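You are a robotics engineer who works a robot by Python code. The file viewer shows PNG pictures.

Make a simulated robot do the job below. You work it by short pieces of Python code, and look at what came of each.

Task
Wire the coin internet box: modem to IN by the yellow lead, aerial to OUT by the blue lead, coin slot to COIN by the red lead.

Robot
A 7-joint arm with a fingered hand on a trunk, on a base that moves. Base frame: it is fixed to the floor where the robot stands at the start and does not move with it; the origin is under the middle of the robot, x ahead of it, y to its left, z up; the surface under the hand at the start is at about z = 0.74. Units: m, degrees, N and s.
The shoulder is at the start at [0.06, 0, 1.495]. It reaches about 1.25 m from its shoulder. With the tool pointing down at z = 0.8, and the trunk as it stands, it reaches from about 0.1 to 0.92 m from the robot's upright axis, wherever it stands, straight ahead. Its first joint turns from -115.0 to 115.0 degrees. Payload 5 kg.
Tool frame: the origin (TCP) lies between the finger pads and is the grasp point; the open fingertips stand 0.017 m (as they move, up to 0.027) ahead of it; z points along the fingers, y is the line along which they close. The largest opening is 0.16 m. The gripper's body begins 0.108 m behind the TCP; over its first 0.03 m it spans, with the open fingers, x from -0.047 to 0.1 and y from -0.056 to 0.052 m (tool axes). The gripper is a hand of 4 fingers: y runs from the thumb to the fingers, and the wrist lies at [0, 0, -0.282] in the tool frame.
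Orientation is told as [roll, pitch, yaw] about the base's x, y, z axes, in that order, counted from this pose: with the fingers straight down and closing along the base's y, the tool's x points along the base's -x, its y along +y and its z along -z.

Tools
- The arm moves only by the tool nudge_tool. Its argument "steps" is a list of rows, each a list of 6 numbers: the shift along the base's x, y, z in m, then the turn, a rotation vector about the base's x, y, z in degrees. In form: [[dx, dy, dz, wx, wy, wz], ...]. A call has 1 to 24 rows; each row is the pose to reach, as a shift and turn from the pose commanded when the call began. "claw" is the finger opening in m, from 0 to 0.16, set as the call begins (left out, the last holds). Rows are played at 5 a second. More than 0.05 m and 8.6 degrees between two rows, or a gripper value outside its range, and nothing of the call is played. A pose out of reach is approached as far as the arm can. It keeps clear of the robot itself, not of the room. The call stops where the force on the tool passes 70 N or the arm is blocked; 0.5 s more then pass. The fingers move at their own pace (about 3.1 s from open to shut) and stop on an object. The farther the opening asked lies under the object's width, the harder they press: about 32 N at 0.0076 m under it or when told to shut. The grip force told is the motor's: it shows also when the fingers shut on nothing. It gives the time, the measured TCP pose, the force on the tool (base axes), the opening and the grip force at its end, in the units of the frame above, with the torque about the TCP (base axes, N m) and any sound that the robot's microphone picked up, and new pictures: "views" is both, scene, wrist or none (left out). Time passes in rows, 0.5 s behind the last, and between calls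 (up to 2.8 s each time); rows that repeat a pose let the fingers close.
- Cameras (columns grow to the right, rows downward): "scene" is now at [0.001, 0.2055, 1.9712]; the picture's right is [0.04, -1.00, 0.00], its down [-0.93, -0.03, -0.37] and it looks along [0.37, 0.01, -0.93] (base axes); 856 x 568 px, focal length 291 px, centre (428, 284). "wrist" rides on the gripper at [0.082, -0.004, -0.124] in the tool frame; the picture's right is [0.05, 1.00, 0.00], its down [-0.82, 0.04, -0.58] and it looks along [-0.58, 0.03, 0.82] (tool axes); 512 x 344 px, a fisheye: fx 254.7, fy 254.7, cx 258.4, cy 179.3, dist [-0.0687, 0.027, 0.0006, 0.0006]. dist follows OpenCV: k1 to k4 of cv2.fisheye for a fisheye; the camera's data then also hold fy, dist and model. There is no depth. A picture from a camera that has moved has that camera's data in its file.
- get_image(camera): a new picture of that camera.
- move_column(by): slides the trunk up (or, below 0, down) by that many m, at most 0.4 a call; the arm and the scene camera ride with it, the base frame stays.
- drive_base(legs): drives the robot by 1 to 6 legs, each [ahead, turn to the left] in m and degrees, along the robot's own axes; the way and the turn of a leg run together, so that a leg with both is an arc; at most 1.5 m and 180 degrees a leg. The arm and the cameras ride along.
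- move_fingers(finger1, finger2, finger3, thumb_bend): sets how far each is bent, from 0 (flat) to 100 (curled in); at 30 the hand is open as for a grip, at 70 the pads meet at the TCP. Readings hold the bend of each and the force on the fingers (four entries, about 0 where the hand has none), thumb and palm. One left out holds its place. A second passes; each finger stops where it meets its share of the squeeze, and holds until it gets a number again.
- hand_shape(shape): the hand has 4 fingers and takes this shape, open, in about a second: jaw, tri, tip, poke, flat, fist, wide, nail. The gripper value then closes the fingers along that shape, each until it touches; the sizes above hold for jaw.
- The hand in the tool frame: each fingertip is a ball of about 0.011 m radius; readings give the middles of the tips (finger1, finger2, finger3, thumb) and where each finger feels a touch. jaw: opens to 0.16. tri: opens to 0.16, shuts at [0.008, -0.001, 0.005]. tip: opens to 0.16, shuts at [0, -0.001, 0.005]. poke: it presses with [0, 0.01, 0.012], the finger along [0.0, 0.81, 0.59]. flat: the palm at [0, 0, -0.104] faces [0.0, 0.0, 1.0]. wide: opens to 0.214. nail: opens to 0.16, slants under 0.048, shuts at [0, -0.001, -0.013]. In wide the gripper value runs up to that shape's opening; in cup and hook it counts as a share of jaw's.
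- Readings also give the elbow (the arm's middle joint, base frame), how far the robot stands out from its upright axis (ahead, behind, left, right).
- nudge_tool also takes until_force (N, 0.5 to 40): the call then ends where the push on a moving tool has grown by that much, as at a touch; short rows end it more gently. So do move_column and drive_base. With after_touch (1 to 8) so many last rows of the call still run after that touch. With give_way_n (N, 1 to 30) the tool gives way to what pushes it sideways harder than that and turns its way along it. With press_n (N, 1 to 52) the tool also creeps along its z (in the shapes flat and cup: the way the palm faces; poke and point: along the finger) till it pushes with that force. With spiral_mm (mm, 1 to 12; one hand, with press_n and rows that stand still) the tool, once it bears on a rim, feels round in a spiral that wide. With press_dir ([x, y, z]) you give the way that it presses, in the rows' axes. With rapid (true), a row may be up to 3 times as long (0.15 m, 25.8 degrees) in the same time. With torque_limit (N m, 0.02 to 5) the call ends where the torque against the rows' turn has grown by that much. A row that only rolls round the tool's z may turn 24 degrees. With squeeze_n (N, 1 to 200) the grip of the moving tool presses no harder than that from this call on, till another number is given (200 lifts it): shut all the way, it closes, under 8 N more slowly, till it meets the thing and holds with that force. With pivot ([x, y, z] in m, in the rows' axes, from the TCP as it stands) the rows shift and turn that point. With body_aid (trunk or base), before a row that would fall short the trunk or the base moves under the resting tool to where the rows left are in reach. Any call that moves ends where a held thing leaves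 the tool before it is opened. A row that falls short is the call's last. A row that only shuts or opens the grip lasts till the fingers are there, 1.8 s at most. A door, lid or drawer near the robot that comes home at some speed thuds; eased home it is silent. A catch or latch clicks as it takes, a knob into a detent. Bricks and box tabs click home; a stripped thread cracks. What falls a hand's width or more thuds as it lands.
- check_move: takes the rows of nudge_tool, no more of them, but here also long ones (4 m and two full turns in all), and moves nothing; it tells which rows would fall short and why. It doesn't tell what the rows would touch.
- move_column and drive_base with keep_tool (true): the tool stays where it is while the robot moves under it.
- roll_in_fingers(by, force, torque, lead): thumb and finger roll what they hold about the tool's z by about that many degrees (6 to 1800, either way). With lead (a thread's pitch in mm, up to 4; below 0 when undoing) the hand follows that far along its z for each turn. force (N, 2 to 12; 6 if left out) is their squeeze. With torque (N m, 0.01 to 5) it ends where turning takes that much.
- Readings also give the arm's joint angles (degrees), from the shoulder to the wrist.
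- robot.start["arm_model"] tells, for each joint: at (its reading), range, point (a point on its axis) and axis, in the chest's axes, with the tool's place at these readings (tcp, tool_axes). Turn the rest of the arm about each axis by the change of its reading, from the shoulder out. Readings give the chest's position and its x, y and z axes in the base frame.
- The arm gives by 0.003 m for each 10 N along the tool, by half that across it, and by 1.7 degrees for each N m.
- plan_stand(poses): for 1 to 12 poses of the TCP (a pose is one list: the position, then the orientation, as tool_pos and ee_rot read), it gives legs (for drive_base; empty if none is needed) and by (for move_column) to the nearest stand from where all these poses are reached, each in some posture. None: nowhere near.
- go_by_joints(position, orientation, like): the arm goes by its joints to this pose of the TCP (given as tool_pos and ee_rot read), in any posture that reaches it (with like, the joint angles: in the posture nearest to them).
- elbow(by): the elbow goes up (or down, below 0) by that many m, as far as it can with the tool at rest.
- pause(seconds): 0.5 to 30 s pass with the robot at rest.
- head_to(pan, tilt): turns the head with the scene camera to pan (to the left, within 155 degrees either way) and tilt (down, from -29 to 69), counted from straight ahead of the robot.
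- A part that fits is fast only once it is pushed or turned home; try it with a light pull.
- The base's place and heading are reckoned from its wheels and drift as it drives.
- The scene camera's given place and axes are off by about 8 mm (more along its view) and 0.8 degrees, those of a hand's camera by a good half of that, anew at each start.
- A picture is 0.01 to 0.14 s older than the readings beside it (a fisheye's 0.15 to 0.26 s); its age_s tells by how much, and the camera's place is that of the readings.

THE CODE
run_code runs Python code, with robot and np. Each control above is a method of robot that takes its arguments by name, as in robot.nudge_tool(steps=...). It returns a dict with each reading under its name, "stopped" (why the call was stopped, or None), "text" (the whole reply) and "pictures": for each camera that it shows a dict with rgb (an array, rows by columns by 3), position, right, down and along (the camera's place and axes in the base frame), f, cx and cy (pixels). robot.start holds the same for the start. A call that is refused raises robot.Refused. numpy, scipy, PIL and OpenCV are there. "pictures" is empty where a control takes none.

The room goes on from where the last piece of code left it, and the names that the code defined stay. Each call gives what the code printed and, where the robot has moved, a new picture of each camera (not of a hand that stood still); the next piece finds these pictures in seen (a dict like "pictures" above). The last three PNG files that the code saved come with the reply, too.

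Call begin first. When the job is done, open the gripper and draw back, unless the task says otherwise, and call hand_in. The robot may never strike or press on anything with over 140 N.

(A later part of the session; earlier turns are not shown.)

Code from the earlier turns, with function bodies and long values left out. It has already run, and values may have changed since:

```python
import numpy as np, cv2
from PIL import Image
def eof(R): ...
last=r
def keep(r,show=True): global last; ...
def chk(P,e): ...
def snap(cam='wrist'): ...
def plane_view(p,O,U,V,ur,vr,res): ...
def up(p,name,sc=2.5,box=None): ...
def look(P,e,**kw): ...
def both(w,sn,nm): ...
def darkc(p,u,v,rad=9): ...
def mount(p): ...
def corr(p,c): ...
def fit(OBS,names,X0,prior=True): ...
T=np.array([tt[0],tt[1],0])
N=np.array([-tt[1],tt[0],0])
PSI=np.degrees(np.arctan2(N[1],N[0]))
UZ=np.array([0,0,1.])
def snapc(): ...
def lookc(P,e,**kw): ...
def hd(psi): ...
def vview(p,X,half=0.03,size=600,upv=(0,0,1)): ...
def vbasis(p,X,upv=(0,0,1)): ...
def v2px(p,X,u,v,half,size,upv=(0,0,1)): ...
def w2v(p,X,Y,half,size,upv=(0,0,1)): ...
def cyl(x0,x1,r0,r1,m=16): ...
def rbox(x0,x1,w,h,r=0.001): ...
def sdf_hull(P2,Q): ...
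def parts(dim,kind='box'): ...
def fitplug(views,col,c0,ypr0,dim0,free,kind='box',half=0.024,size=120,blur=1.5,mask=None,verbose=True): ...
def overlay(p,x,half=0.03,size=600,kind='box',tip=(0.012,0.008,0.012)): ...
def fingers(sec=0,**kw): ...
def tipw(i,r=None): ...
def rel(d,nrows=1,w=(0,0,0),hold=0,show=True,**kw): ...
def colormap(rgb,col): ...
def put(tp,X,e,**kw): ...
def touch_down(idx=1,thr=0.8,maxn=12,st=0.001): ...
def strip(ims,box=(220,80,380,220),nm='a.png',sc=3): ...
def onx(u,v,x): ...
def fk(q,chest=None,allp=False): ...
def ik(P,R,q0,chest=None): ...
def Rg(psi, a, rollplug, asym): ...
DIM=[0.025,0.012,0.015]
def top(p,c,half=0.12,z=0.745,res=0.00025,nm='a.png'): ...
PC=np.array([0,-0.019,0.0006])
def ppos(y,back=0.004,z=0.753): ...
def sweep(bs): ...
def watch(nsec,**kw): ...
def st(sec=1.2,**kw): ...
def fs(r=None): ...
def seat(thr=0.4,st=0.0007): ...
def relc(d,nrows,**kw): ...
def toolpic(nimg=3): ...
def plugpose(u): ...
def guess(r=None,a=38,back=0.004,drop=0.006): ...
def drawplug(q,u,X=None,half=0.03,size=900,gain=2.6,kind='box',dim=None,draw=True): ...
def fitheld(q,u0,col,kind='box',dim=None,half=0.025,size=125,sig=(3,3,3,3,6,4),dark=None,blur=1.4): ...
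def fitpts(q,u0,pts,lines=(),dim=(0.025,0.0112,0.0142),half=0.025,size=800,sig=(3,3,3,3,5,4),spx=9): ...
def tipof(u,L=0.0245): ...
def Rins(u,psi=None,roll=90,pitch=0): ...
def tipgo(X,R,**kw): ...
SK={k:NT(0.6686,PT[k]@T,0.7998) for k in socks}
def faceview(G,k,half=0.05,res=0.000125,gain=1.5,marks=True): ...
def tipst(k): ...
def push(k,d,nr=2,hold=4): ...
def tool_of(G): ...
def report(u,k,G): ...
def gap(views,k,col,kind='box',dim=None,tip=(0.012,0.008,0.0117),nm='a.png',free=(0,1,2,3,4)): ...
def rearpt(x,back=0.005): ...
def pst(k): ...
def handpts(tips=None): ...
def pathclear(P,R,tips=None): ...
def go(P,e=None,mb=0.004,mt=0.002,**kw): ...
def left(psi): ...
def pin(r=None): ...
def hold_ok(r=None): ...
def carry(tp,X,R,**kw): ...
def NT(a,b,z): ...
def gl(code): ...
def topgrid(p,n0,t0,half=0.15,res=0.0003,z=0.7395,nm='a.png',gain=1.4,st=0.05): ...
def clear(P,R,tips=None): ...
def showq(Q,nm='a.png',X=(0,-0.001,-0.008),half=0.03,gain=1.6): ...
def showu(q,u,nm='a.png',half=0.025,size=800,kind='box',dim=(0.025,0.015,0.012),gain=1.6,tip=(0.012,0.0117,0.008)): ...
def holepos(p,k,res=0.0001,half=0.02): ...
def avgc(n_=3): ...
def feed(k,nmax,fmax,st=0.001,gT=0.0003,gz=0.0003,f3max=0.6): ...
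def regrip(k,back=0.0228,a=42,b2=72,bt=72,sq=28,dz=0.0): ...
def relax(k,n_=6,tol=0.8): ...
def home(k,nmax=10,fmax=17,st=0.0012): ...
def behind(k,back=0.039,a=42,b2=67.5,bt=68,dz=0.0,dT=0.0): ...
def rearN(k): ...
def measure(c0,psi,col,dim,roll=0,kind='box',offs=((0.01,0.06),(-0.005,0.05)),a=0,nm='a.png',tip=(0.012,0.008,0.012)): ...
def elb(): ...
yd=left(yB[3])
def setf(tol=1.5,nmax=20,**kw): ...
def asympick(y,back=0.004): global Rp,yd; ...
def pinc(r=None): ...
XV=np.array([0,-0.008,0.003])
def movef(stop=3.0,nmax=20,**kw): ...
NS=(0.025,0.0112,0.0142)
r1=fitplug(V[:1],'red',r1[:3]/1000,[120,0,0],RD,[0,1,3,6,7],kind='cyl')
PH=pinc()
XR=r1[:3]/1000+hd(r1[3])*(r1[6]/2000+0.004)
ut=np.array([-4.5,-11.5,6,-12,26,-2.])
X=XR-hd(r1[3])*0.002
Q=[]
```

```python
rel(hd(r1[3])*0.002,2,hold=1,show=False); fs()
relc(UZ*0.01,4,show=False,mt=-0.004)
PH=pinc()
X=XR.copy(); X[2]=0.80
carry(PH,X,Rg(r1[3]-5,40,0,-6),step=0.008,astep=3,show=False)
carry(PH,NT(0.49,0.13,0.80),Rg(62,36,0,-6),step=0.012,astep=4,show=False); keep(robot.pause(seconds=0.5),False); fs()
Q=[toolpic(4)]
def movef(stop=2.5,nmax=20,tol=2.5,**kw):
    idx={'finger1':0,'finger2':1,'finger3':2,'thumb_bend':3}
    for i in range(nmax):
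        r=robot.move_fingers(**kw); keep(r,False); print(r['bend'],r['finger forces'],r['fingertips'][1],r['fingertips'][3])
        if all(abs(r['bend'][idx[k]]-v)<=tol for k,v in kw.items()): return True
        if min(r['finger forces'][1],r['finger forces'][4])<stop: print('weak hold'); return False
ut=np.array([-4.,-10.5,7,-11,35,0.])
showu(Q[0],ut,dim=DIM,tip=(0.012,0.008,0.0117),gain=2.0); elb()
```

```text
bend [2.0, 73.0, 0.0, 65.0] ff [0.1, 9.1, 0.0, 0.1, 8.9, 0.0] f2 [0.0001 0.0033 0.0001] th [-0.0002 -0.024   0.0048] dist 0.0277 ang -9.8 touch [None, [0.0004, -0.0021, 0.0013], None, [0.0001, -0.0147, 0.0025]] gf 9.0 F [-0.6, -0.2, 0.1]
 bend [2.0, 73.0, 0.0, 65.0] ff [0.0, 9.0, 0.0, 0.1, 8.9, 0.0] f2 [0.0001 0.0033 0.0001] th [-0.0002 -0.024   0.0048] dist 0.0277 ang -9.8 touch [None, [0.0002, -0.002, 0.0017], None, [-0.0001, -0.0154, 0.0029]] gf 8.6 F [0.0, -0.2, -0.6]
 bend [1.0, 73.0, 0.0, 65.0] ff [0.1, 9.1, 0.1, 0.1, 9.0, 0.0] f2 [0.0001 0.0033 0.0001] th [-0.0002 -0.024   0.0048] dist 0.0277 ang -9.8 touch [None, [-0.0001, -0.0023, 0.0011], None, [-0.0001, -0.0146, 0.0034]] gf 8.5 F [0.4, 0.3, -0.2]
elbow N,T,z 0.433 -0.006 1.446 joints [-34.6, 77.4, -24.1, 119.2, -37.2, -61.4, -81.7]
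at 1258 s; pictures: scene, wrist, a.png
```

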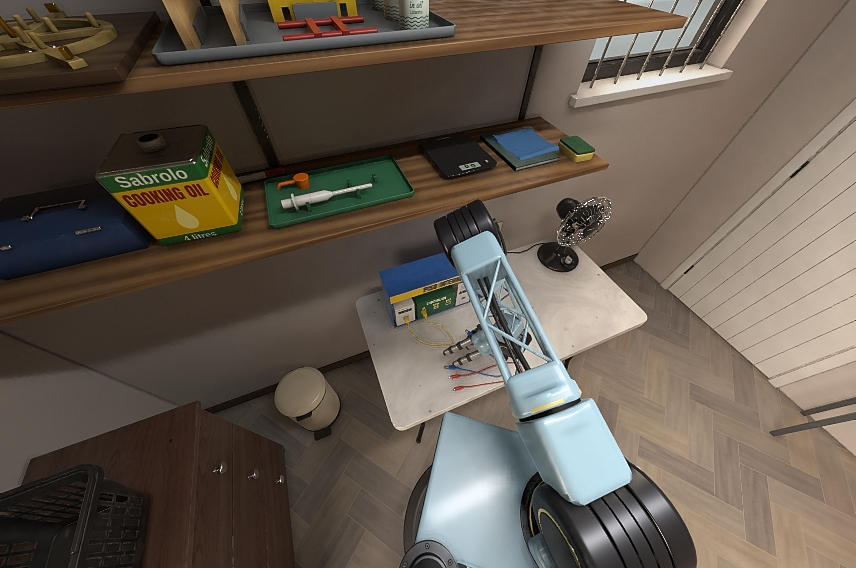

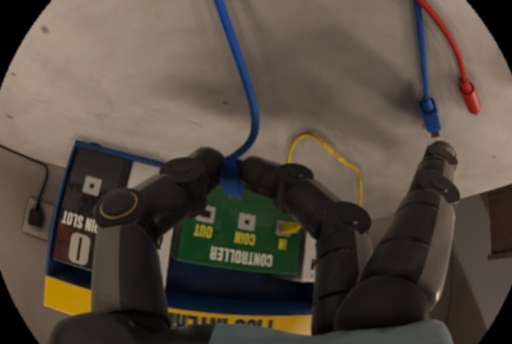

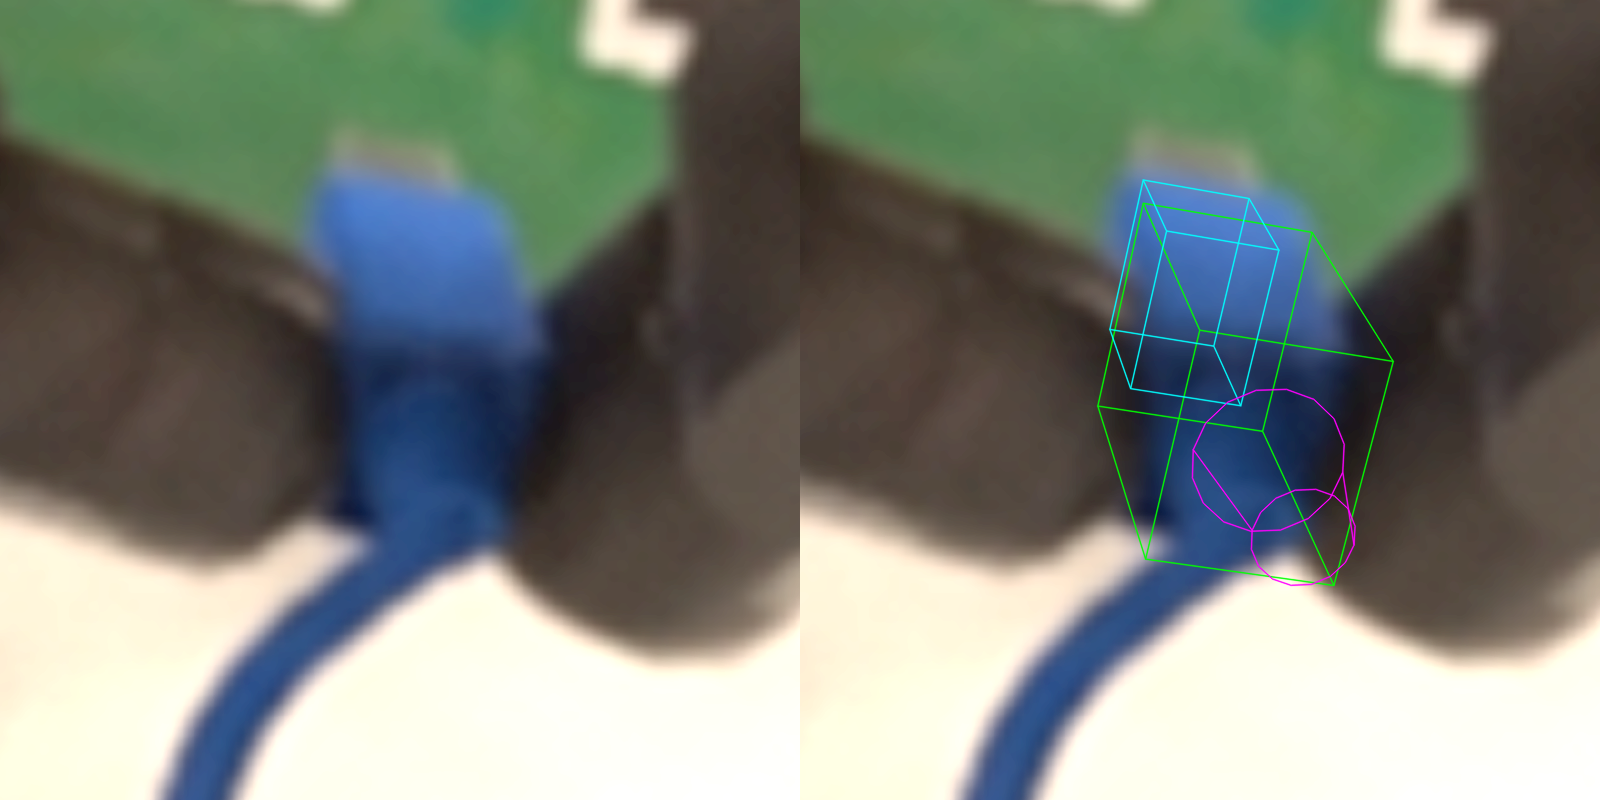

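```python
u0=np.array([-6,-9.5,6,-10,30,0.])
pts=[('fTL',(330,172)),('fTR',(497,205)),('rTR',(545,352)),('rBL',(325,520)),('boot',(455,525)),((0.0245,0.0035,0.0055),(343,130)),((0.0245,-0.0035,0.0055),(447,152))]
uh=fitpts(Q[0],u0,pts,dim=NS,half=0.025,size=800,sig=(3,1.5,3,4,15,4),spx=8)
c_,R_=plugpose(uh); print('pinch in plug frame',R_.T@(pinc()-c_))
movef(finger3=100)
keep(robot.pause(seconds=0.5),False); fs()
Q=[toolpic(4)]
showu(Q[0],uh,dim=DIM,tip=(0.012,0.008,0.0117),gain=2.0)
```

```text
held [ -6.7758  -9.1412   7.3828 -10.027   30.2603  -1.6354] sd [1.4825 0.2786 2.0332 2.0085 0.8741 0.9442] res [ 0.8 -0.3 -0.3 -1.   0.5 -0.4 -0.6  0.8 -0.1  0.1  0.6  0.7 -0.8  0.  -0.3  0.2  0.5 -0.   0.  -0.4]
pinch in plug frame [-0.0084  0.0003  0.001 ]
[1.0, 74.0, 20.0, 64.0] [0.0, 5.6, 0.0, 0.0, 5.7, 0.1] [0.0002, 0.0021, -0.0005] [-0.0005, -0.0271, 0.0058]
[1.0, 73.0, 38.0, 64.0] [0.1, 5.1, 0.0, 0.1, 5.1, 0.0] [0.0002, 0.0051, 0.0013] [0.0002, -0.0252, 0.0038]
[1.0, 74.0, 51.0, 64.0] [0.0, 6.5, 0.0, 0.0, 6.5, 0.0] [-0.0002, 0.0025, -0.0009] [0.0003, -0.0269, 0.005]
[1.0, 74.0, 65.0, 64.0] [0.0, 9.3, 0.0, 0.0, 9.2, 0.1] [-0.0005, 0.003, 0.0003] [0.0003, -0.0251, 0.0038]
[1.0, 74.0, 76.0, 64.0] [0.0, 4.4, 3.1, 0.1, 6.9, 0.0] [0.0002, 0.0024, -0.0015] [0.0002, -0.0272, 0.0043]
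[0.0, 74.0, 76.0, 64.0] [0.0, 8.6, 4.7, 0.1, 12.7, 0.0] [0.0005, 0.0042, -0.0001] [-0.0003, -0.0248, 0.0046]
[0.0, 74.0, 77.0, 64.0] [0.0, 6.6, 3.3, 0.0, 10.0, 0.0] [-0.0005, 0.0016, -0.0002] [0.0001, -0.0265, 0.005]
[0.0, 74.0, 77.0, 63.0] [0.0, 6.9, 3.1, 0.1, 10.1, 0.1] [-0.0005, 0.0016, -0.0002] [0.0008, -0.0273, 0.0047]
[0.0, 74.0, 77.0, 64.0] [0.0, 8.0, 4.5, 0.0, 12.5, 0.0] [0.0005, 0.0036, 0.0001] [-0.0003, -0.0277, 0.0041]
[0.0, 74.0, 78.0, 63.0] [0.1, 7.4, 4.5, 0.1, 11.8, 0.0] [0.0005, 0.0036, 0.0001] [0.0005, -0.0267, 0.0037]
[0.0, 74.0, 78.0, 64.0] [0.0, 8.0, 5.3, 0.0, 13.3, 0.0] [0.0005, 0.0036, 0.0001] [0.0004, -0.0268, 0.0052]
[0.0, 74.0, 78.0, 63.0] [0.0, 7.2, 5.6, 0.1, 12.7, 0.1] [0.0005, 0.0036, 0.0001] [-0.0006, -0.0268, 0.0033]
[0.0, 73.0, 81.0, 65.0] [0.1, 8.5, 0.0, 0.0, 8.5, 0.0] [0.0002, 0.0061, 0.0008] [0.0, -0.024, 0.0036]
[0.0, 74.0, 86.0, 64.0] [0.1, 5.6, 0.0, 0.1, 5.6, 0.0] [0.0001, 0.0028, -0.0003] [0.0006, -0.0272, 0.0046]
[0.0, 73.0, 89.0, 63.0] [0.0, 7.7, 0.0, 0.0, 7.7, 0.0] [0.0002, 0.004, -0.0001] [-0.0002, -0.0262, 0.0033]
[0.0, 73.0, 92.0, 64.0] [0.0, 6.9, 0.0, 0.0, 6.9, 0.0] [0.0002, 0.004, -0.0001] [0.0004, -0.0257, 0.0045]
[0.0, 73.0, 95.0, 63.0] [0.1, 6.9, 0.0, 0.1, 7.0, 0.0] [0.0002, 0.004, -0.0001] [0.0003, -0.0261, 0.0035]
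[0.0, 74.0, 98.0, 63.0] [0.0, 3.8, 0.0, 0.0, 3.9, 0.0] [0.0004, 0.003, 0.0] [-0.0007, -0.0281, 0.0039]
 bend [0.0, 73.0, 99.0, 63.0] ff [0.1, 7.2, 0.0, 0.0, 7.2, 0.1] f2 [0.0004 0.0034 0.0003] th [-0.0003 -0.0256  0.0031] dist 0.0291 ang -5.5 touch [None, [0.0001, -0.0024, 0.0011], None, [-0.0015, -0.015, 0.0029]] gf 7.7 F [-0.3, 0.2, -0.5]
at 1277 s; pictures: scene, wrist, a.png
```

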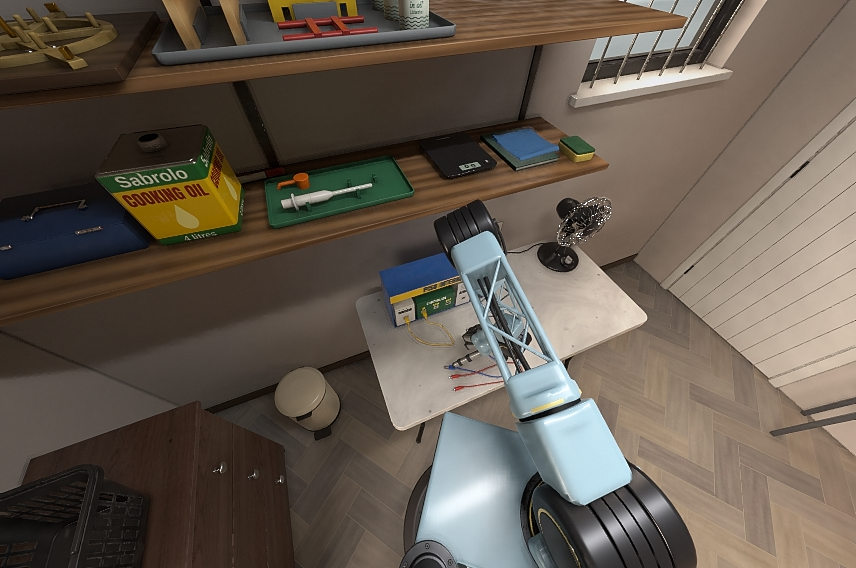

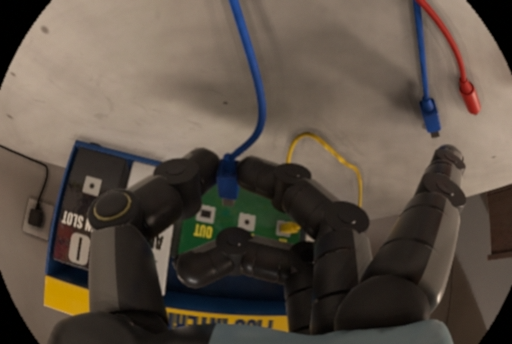

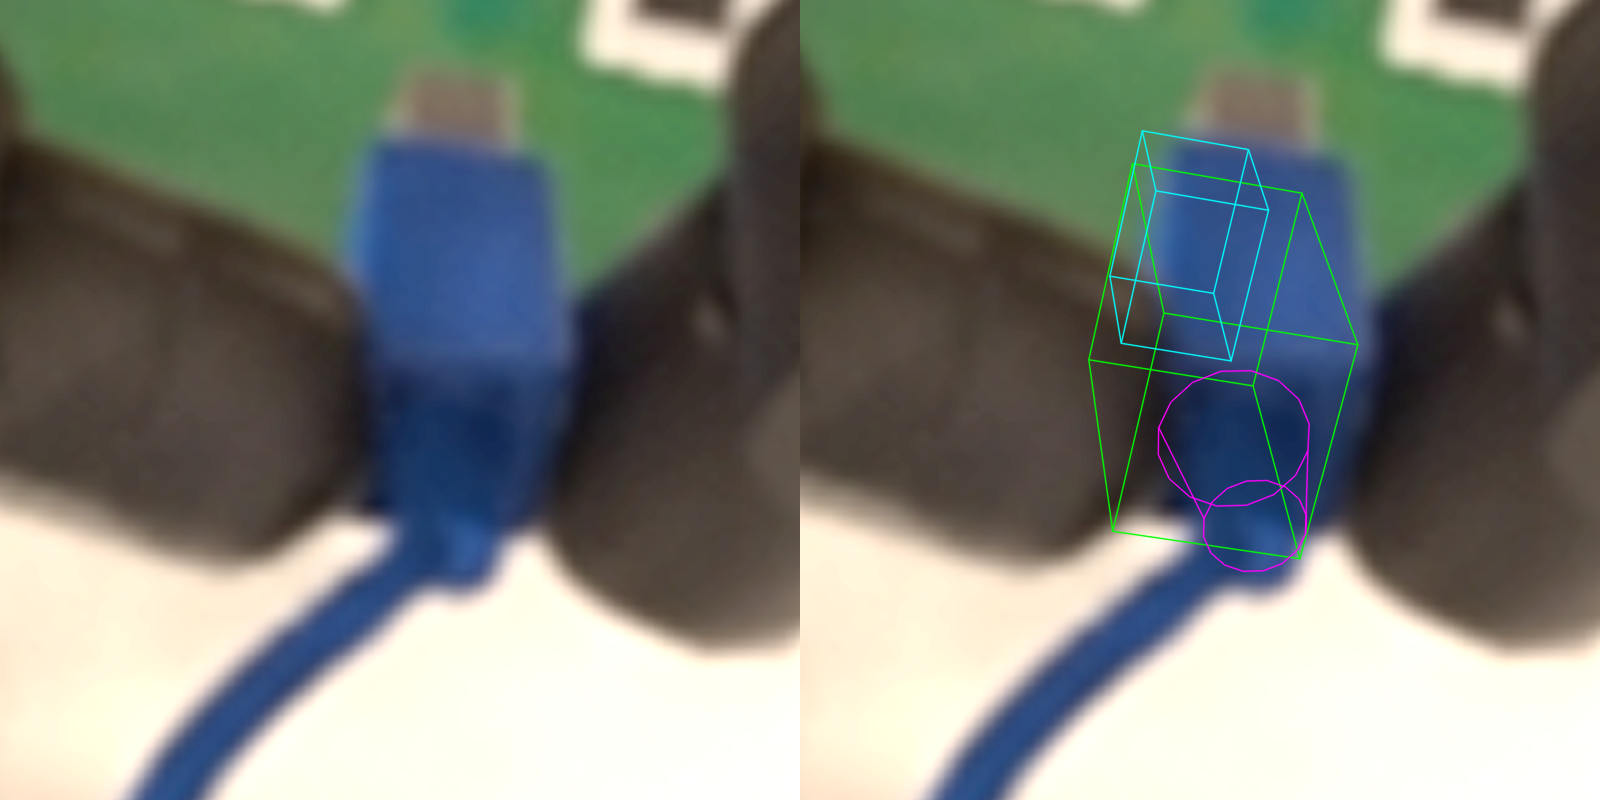

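```python
u0=np.array([-8,-10.5,5,-6,22,0.])
pts=[('fTL',(372,142)),('fTR',(548,163)),('rTR',(568,365)),('rBL',(360,515)),('rBR',(533,532)),('boot',(452,555)),((0.0245,0.0035,0.0055),(407,70)),((0.0245,-0.0035,0.0055),(513,80))]
uh=fitpts(Q[0],u0,pts,dim=NS,half=0.025,size=800,sig=(3,1.5,3,4,15,4),spx=8)
c_,R_=plugpose(uh); print('pinch in plug frame',R_.T@(pinc()-c_))
showu(Q[0],uh,dim=DIM,tip=(0.012,0.008,0.0117),gain=2.0)
for roll in (90,85):
  R=Rins(uh,roll=roll); print(eof(R))
  for d in (0.0,0.008,0.012): print(roll,d,clear(SK['OUT']+N*d-R@tipof(uh),R))
R=Rins(uh,roll=90); P=SK['OUT']-R@tipof(uh)
for s in handpts():
    w_=P+R@s[0]; print(s[2],round(w_@N-0.6686+s[1],4),round(w_@T,3),round(w_[2]-0.7395-s[1],4))
```

```text
held [ -8.8095 -11.883    7.5204  -3.0003  20.1692  -2.6851] sd [1.3716 0.2831 1.8785 1.7639 1.046  0.658 ] res [ 1.4 -1.  -0.3 -1.5 -0.5 -0.8 -0.8  1.1 -0.6  1.1  0.9  0.   0.4  0.5 -0.9  0.5 -0.3 -0.9  0.8  0.7 -0.1 -0.7]
pinch in plug frame [-0.0104  0.0015  0.0024]
[87.9261 -2.5204 17.4584]
90 0.0 ((0.006, 'dip3'), (-0.0028, 'thk'))
90 0.008 ((-0.002, 'dip3'), (-0.0028, 'thk'))
90 0.012 ((-0.006, 'dip3'), (-0.0028, 'thk'))
[83.2211 -4.2356 17.7358]
85 0.0 ((0.006, 'dip3'), (0.0022, 'thk'))
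85 0.008 ((-0.002, 'dip3'), (0.0022, 'thk'))
85 0.012 ((-0.006, 'dip3'), (0.0022, 'thk'))
f1 -0.0617 0.112 0.1883
dip1 -0.0672 0.129 0.1718
pip1 -0.0752 0.154 0.1508
base1 -0.0817 0.194 0.0983
f2 -0.0246 0.112 0.0639
dip2 -0.0293 0.124 0.0869
pip2 -0.0415 0.154 0.1114
base2 -0.0536 0.204 0.0996
f3 -0.0131 0.172 0.0382
dip3 -0.0081 0.157 0.0577
pip3 -0.0122 0.163 0.0989
base3 -0.0254 0.214 0.1009
th -0.0206 0.111 0.0334
thk -0.0373 0.165 -0.0028
body -0.0308 0.242 0.0209
body -0.0464 0.284 0.0226
body -0.0329 0.238 0.0938
body -0.0485 0.28 0.0955
body -0.087 0.221 0.0183
body -0.1026 0.263 0.0199
body -0.0891 0.218 0.0912
body -0.1047 0.26 0.0928
cam -0.1383 0.204 0.0479
wrist -0.0669 0.319 0.035
wrist -0.0634 0.377 0.0122
at 1277 s; pictures: a.png
```

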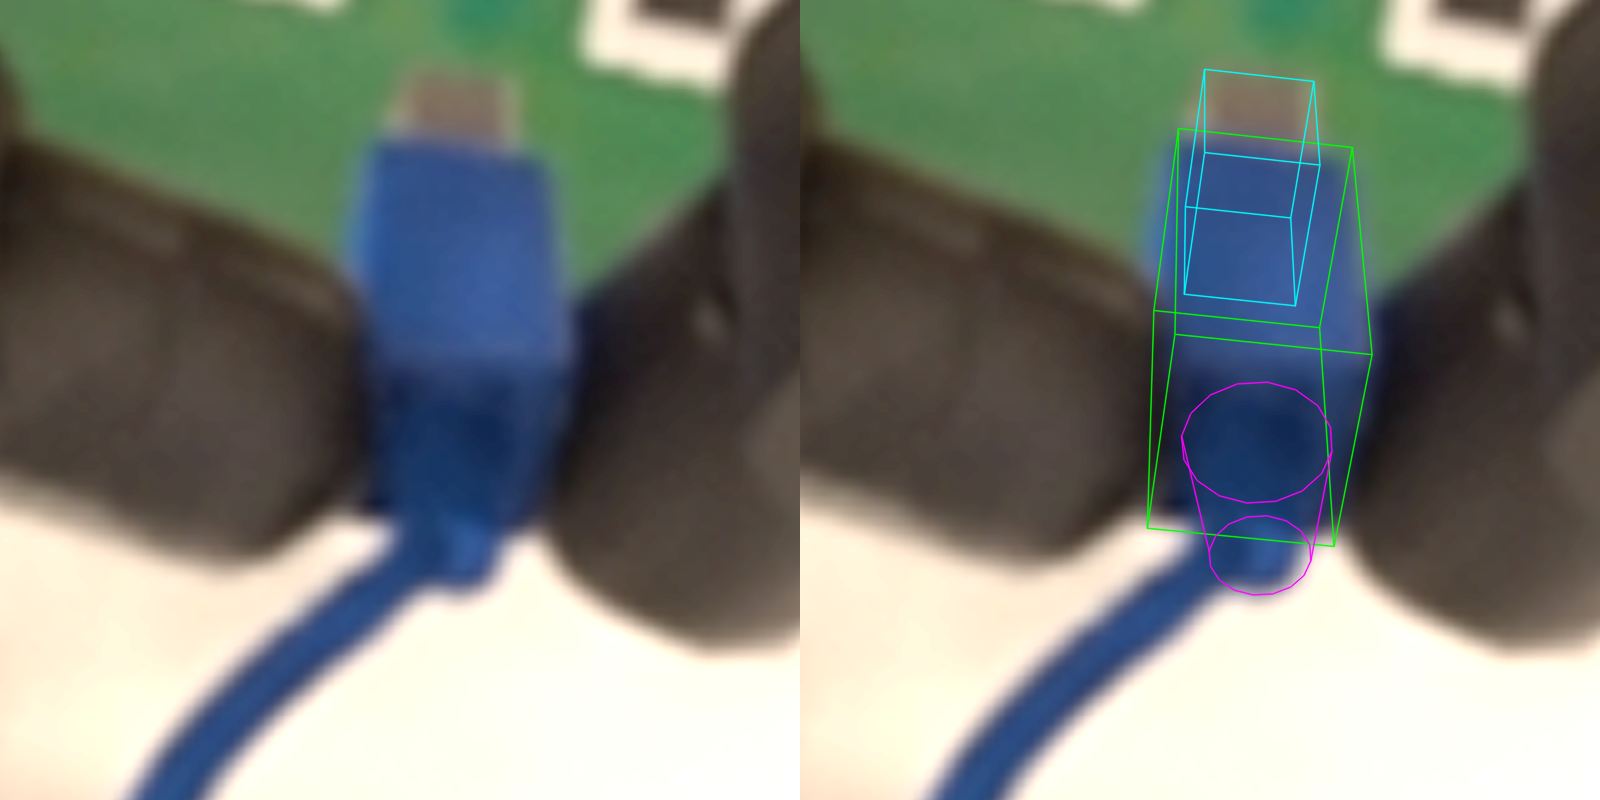

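```python
PH=pinc()
carry(PH,NT(0.42,0.03,0.80),Rg(100,22,0,-3),step=0.012,astep=4,show=False)
carry(PH,NT(0.35,-0.07,0.78),Rg(120,20,0,-3),step=0.012,astep=4,show=False); fs()
X=NT(0.35,-0.07,0.7575); R=Rg(120,20,0,-3); print(clear(X-R@PH,R))
r=put(PH,X,R,step=0.004,until_force=2,show=False,mt=-0.002); print(r['stopped']); fs(); print([tipw(i) for i in (1,3)])
Q=[toolpic(2)]
fingers(0,finger2=72,thumb_bend=61); fingers(0.5,finger2=66,thumb_bend=56); fs()
Q.append(toolpic(2)); showq(Q,X=XV,gain=2.0)
```

```text
bend [0.0, 73.0, 99.0, 63.0] ff [0.0, 7.3, 0.1, 0.1, 7.3, 0.1] f2 [0.0003 0.0044 0.0008] th [-0.0001 -0.0258  0.003 ] dist 0.0303 ang -4.2 touch [None, [0.0005, -0.0023, 0.0006], None, [0.0008, -0.0152, 0.0026]] gf 7.1 F [0.2, 0.8, 0.1]
((0.2557, 'thk'), (0.0045, 'th'))
None
 bend [0.0, 73.0, 99.0, 63.0] ff [0.1, 7.4, 0.0, 0.0, 7.3, 0.1] f2 [0.0003 0.0044 0.0008] th [-0.0001 -0.0258  0.003 ] dist 0.0303 ang -4.2 touch [None, [-0.0001, -0.0021, 0.0009], None, [-0.0011, -0.014, 0.0035]] gf 7.7 F [-0.3, -0.1, -0.1]
[array([0.2209, 0.2622, 0.757 ]), array([0.2468, 0.2779, 0.7566])]
bend [0.0, 72.0, 100.0, 61.0] ff [0.0, 0.1, 0.0, 0.1, 0.6, 0.1] tips [[0.0296, 0.1286, -0.0175], [-0.0005, 0.0064, 0.0036], [-0.0303, -0.0248, -0.0525], [-0.0004, -0.0303, 0.0033]] w 0.1484 gf 0.0
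bend [0.0, 66.0, 100.0, 56.0] ff [0.0, 4.9, 0.0, 0.1, 0.1, 0.1] tips [[0.0296, 0.1286, -0.0175], [0.0002, 0.0196, 0.0057], [-0.0303, -0.0248, -0.0525], [-0.0001, -0.0418, 0.0041]] w 0.1578 gf 3.0
 bend [0.0, 66.0, 100.0, 56.0] ff [0.0, 4.9, 0.0, 0.1, 0.1, 0.1] f2 [0.0002 0.0196 0.0057] th [-0.0001 -0.0418  0.0041] dist 0.0614 ang 1.5 touch [None, [0.0051, 0.0169, 0.0179], None, None] gf 3.0 F [1.1, 0.4, 3.8]
at 1287 s; pictures: scene, wrist, a.png
```

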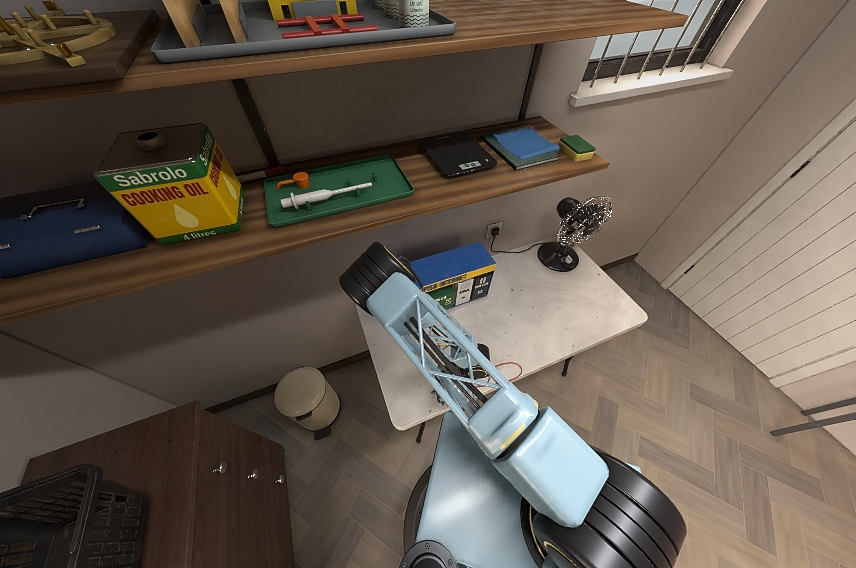

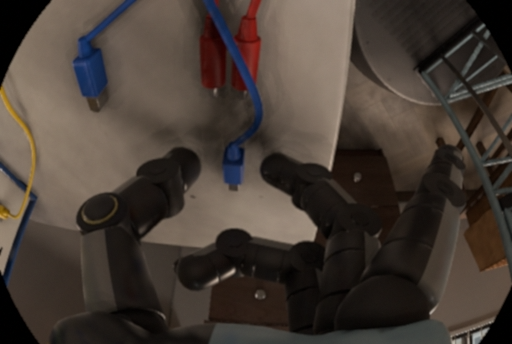

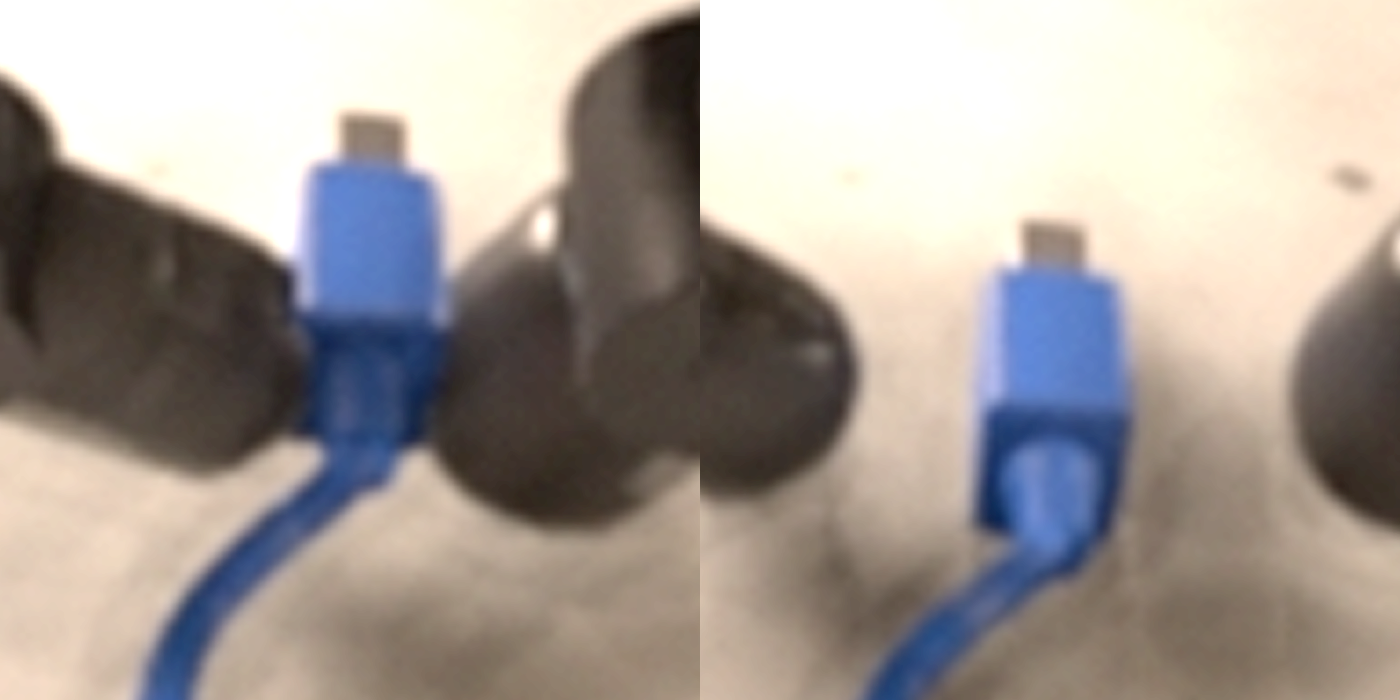

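```python
rel([0,0,0.03],4,show=False)
p=snapc(); X=NT(0.35,-0.078,0.7468)
setf(finger2=55,thumb_bend=54,nmax=3)
yB,V=measure(X,120,'blue',DIM,nm='a.png',offs=((-0.01,0.05),(0.0,0.045)),a=10)
print(yB[:3]@N,yB[:3]@T)
Rp=Rg(yB[3],38,0,-13); X=ppos(yB); tips=np.array(last['fingertips']); tips[1]=[0,-0.002,-0.003]; tips[3]=[0,-0.044,0.004]
print(clear(X-Rp@PC,Rp,tips))
for s in handpts(tips)[:4]:
    w_=X-Rp@PC+Rp@s[0]; print(s[2],round(w_@N,4),round(w_[2]-0.7395-s[1],4))
chk(X-Rp@PC,Rp)
```

```text
setf 2 calls
 bend [0.0, 55.0, 100.0, 54.0] ff [0.0, 0.0, 0.1, 0.0, 0.1, 0.0] f2 [0.0005 0.04   0.0064] th [ 0.0001 -0.0451  0.0038] dist 0.0851 ang 1.7 touch None gf 0.1 F [0.0, 0.2, 0.1]
fit c [228.2624 275.8488 746.8   ] ypr [116.8516   0.       0.    ] dim [25. 12. 15.] rms 0.16926127811415861
349.2239859437808 -78.98646574971595
((0.274, 'thk'), (0.0018, 'f2'))
f1 0.2006 -0.0285
dip1 0.2102 -0.0129
pip1 0.2223 0.0102
base1 0.2537 0.0435
every row is in reach
fingertips at the last pose, as now bent (base frame): [[0.107, 0.192, 0.722], [0.176, 0.257, 0.738], [0.23, 0.261, 0.814], [0.255, 0.283, 0.755]]
at 1293 s; pictures: scene, wrist, a.png
```

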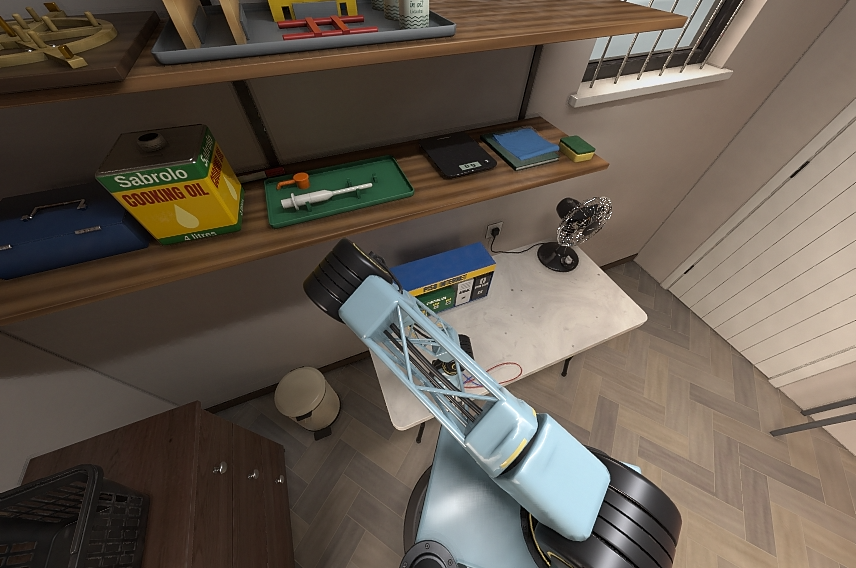

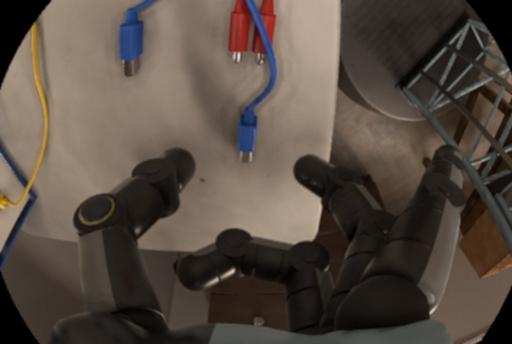

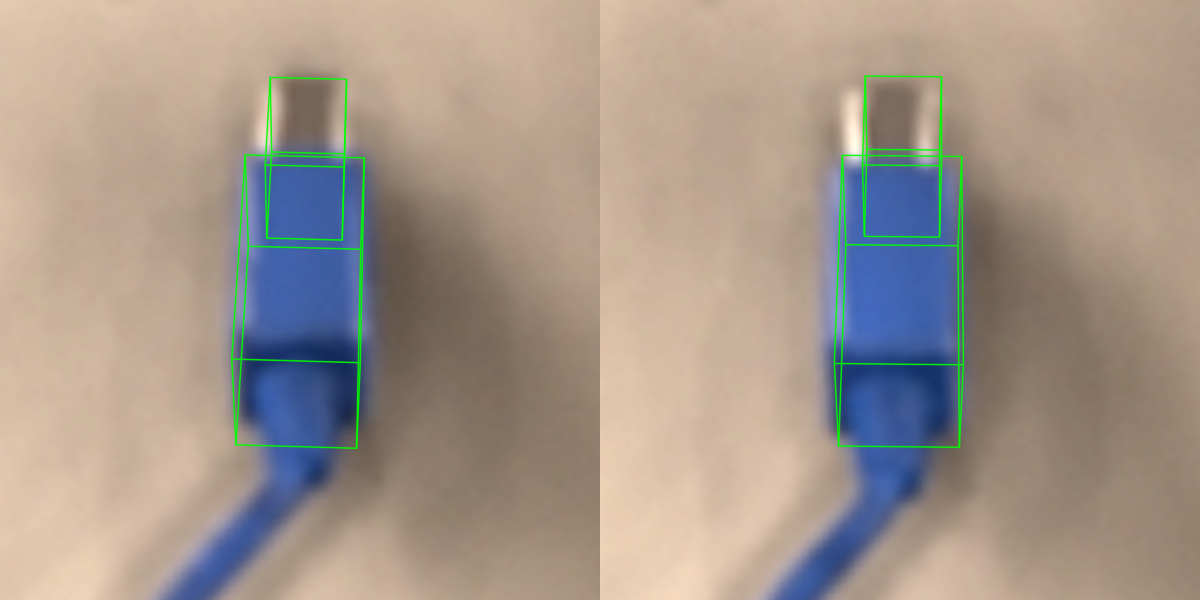

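```python
def asympick2(y,back=0.003,a=38,asy=-13):
    global Rp,yd
    rel([0,0,0],show=False,squeeze_n=14)
    setf(finger1=0,finger3=100,finger2=76,thumb_bend=54,tol=2.1)
    Rp=Rg(y[3],a,0,asy); yd=left(y[3]); X=ppos(y,back)+yd*0.002
    put(PC,X+UZ*0.04,Rp,show=False); put(PC,X+UZ*0.015,Rp,show=False,step=0.01); elb()
    r=put(PC,X+UZ*0.006,Rp,step=0.004,until_force=2.5,show=False,mt=-0.003); print(r['stopped']); fs()
    rel(-yd*0.002,1,hold=1,show=False)
    for i in range(12):
        if last['finger forces'][4]>0.5 or last['finger forces'][1]>2.5 or last['finger forces'][0]>0.5: break
        rel([0,0,-0.0007],hold=1,show=False)
    fs(); print([tipw(i) for i in (1,3)],y[:3])
    Q=[toolpic(2)]
    rel(-yd*0.0012+UZ*0.001,2,hold=2,show=False)
    for i in range(6):
        fingers(0.5,thumb_bend=60); fs(); print('     ',[tipw(i) for i in (1,3)])
        if last['finger forces'][1]>2: break
        rel([0,0,0.0005],hold=1,show=False)
    return Q+[toolpic(2)]
Q=asympick2(yB)
relc(UZ*0.008,4,show=False,mt=-0.005); keep(robot.pause(seconds=0.5),False); fs()
Q.append(toolpic(2)); showq(Q,X=(0,-0.014,0.003),gain=1.8)
```

```text
setf 2 calls
 bend [0.0, 75.0, 100.0, 54.0] ff [0.0, 0.0, 0.1, 0.0, 0.0, 0.1] f2 [-0.0001 -0.0008 -0.0014] th [ 0.0001 -0.0451  0.0038] dist 0.0446 ang -6.7 touch None gf 0.1 F [0.0, -0.6, 0.6]
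elbow N,T,z 0.432 -0.117 1.352 joints [-47.6, 87.6, -22.9, 127.0, -49.7, -78.9, -119.6]
None
 bend [0.0, 76.0, 100.0, 54.0] ff [0.0, 0.0, 0.0, 0.1, 0.1, 0.0] f2 [ 0.0005 -0.0022 -0.0032] th [ 0.0001 -0.0451  0.0038] dist 0.0435 ang -9.3 touch None gf 0.0 F [0.4, -0.5, 0.1]
 bend [0.0, 76.0, 100.0, 54.0] ff [0.0, 0.1, 0.0, 0.0, 2.2, 0.0] f2 [ 0.0005 -0.0022 -0.0032] th [ 0.0001 -0.0451  0.0038] dist 0.0435 ang -9.3 touch [None, None, None, [0.0079, -0.0496, 0.0168]] gf 1.0 F [0.1, 0.4, 2.7]
[array([0.2136, 0.2663, 0.7517]), array([0.2528, 0.2848, 0.7541])] [228.2624 275.8488 746.8   ]
bend [0.0, 76.0, 100.0, 59.0] ff [0.0, 4.9, 0.1, 0.0, 11.8, 0.1] tips [[0.0296, 0.1286, -0.0175], [0.0001, -0.0005, -0.0031], [-0.0303, -0.0248, -0.0525], [0.0005, -0.0334, 0.003]] w 0.1493 gf 8.0
 bend [0.0, 76.0, 100.0, 59.0] ff [0.0, 4.9, 0.1, 0.0, 11.8, 0.1] f2 [ 0.0001 -0.0005 -0.0031] th [ 0.0005 -0.0334  0.003 ] dist 0.0335 ang -10.5 touch [None, [0.0001, -0.0087, -0.0025], None, [0.0046, -0.0287, 0.0108]] gf 8.0 F [0.7, 1.1, 6.5]
      [array([0.2145, 0.2666, 0.7548]), array([0.2449, 0.2807, 0.7558])]
 bend [0.0, 75.0, 100.0, 61.0] ff [0.0, 8.5, 0.0, 0.0, 8.5, 0.1] f2 [-0.0003  0.0009 -0.0011] th [ 0.     -0.0302  0.0041] dist 0.0315 ang -9.5 touch [None, [-0.0001, -0.0069, -0.0005], None, [0.0001, -0.021, 0.0031]] gf 8.7 F [0.8, -0.5, 0.0]
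 bend [0.0, 75.0, 100.0, 61.0] ff [0.0, 7.9, 0.1, 0.0, 7.9, 0.1] f2 [-0.0003  0.0009 -0.0011] th [ 0.     -0.0302  0.0041] dist 0.0315 ang -9.5 touch [None, [0.0002, -0.0067, 0.0], None, [-0.0003, -0.0204, 0.0029]] gf 8.2 F [-0.5, -0.3, -0.9]
at 1311 s; pictures: scene, wrist, a.png
```

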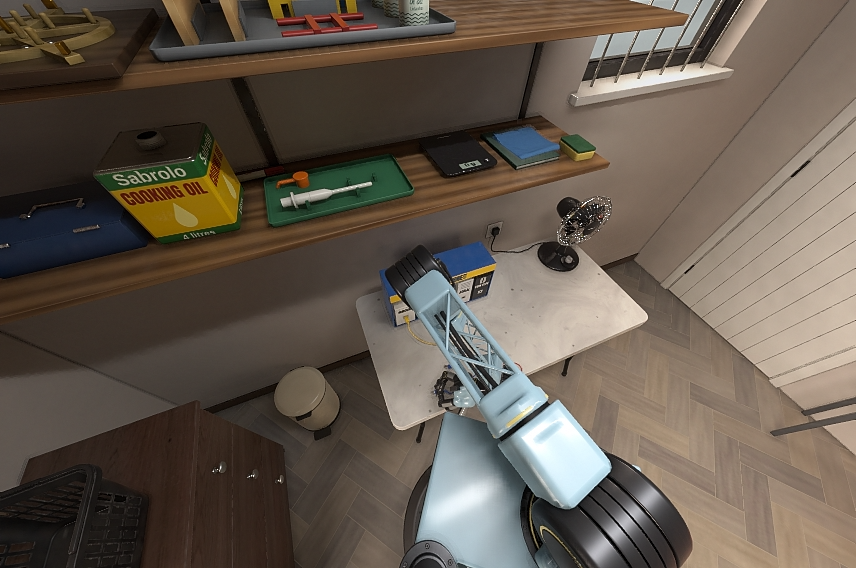

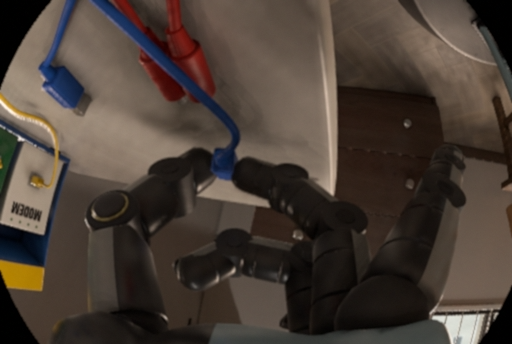

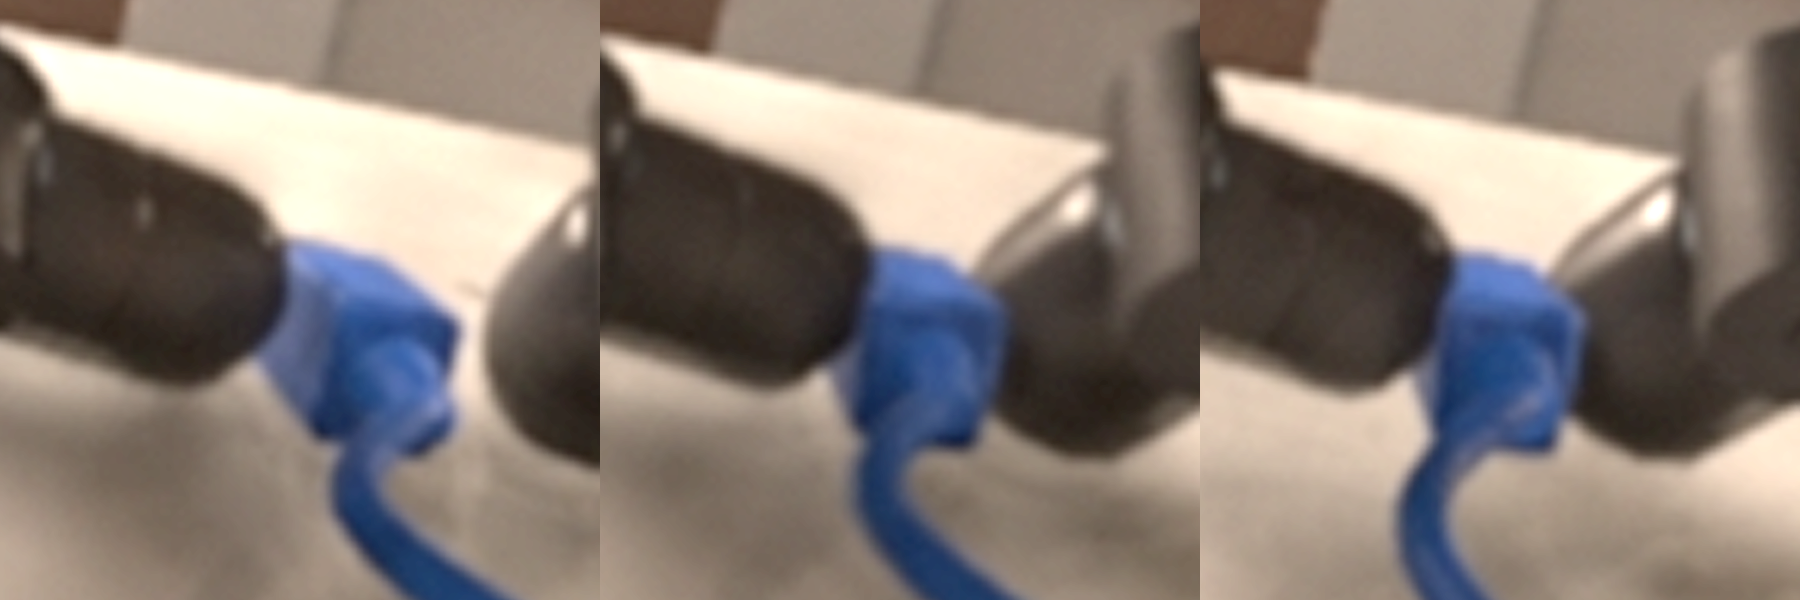

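```python
rel([0,0,0],show=False,squeeze_n=22)
fingers(0.5,finger2=78); fs()
PH=pinc()
carry(PH,NT(0.37,-0.05,0.80),Rg(112,38,0,-6),step=0.008,astep=3,show=False)
carry(PH,NT(0.50,0.12,0.81),Rg(62,38,0,0),step=0.012,astep=4,show=False)
carry(PH,NT(0.55,0.10,0.80),Rg(PSI+5,38,0,0),step=0.012,astep=4,show=False); keep(robot.pause(seconds=0.7),False); fs()
Q=[toolpic(4)]
XV=np.array([0,-0.016,0.003]); uh=guess(a=42,back=0.003); print(uh)
showu(Q[0],uh,dim=DIM,tip=(0.012,0.008,0.0117),gain=2.2,half=0.02); elb()
```

```text
bend [0.0, 76.0, 100.0, 38.0] ff [0.1, 9.3, 0.0, 0.0, 9.3, 0.0] tips [[0.0298, 0.1267, -0.0171], [0.0016, -0.0013, -0.0032], [-0.0303, -0.0248, -0.0525], [-0.0004, -0.0317, 0.0036]] w 0.1467 gf 9.6
 bend [0.0, 76.0, 100.0, 38.0] ff [0.1, 9.3, 0.0, 0.0, 9.3, 0.0] f2 [ 0.0016 -0.0013 -0.0032] th [-0.0004 -0.0317  0.0036] dist 0.0312 ang -12.6 touch [None, [-0.0001, -0.0088, -0.0024], None, [0.0007, -0.0211, 0.0021]] gf 9.6 F [0.9, 0.4, 0.0]
 bend [0.0, 76.0, 100.0, 38.0] ff [0.1, 9.4, 0.0, 0.0, 9.4, 0.1] f2 [ 0.0016 -0.0013 -0.0032] th [-0.0004 -0.0317  0.0036] dist 0.0312 ang -12.6 touch [None, [-0.0003, -0.0083, -0.0031], None, [-0.0001, -0.0212, 0.0011]] gf 9.5 F [0.3, -0.5, -0.6]
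[  1.7853 -14.4805   6.3743 -12.6086  42.       0.    ]
elbow N,T,z 0.432 -0.041 1.461 joints [-38.4, 75.5, -18.8, 115.9, -25.0, -53.8, -70.1]
at 1321 s; pictures: scene, wrist, a.png
```

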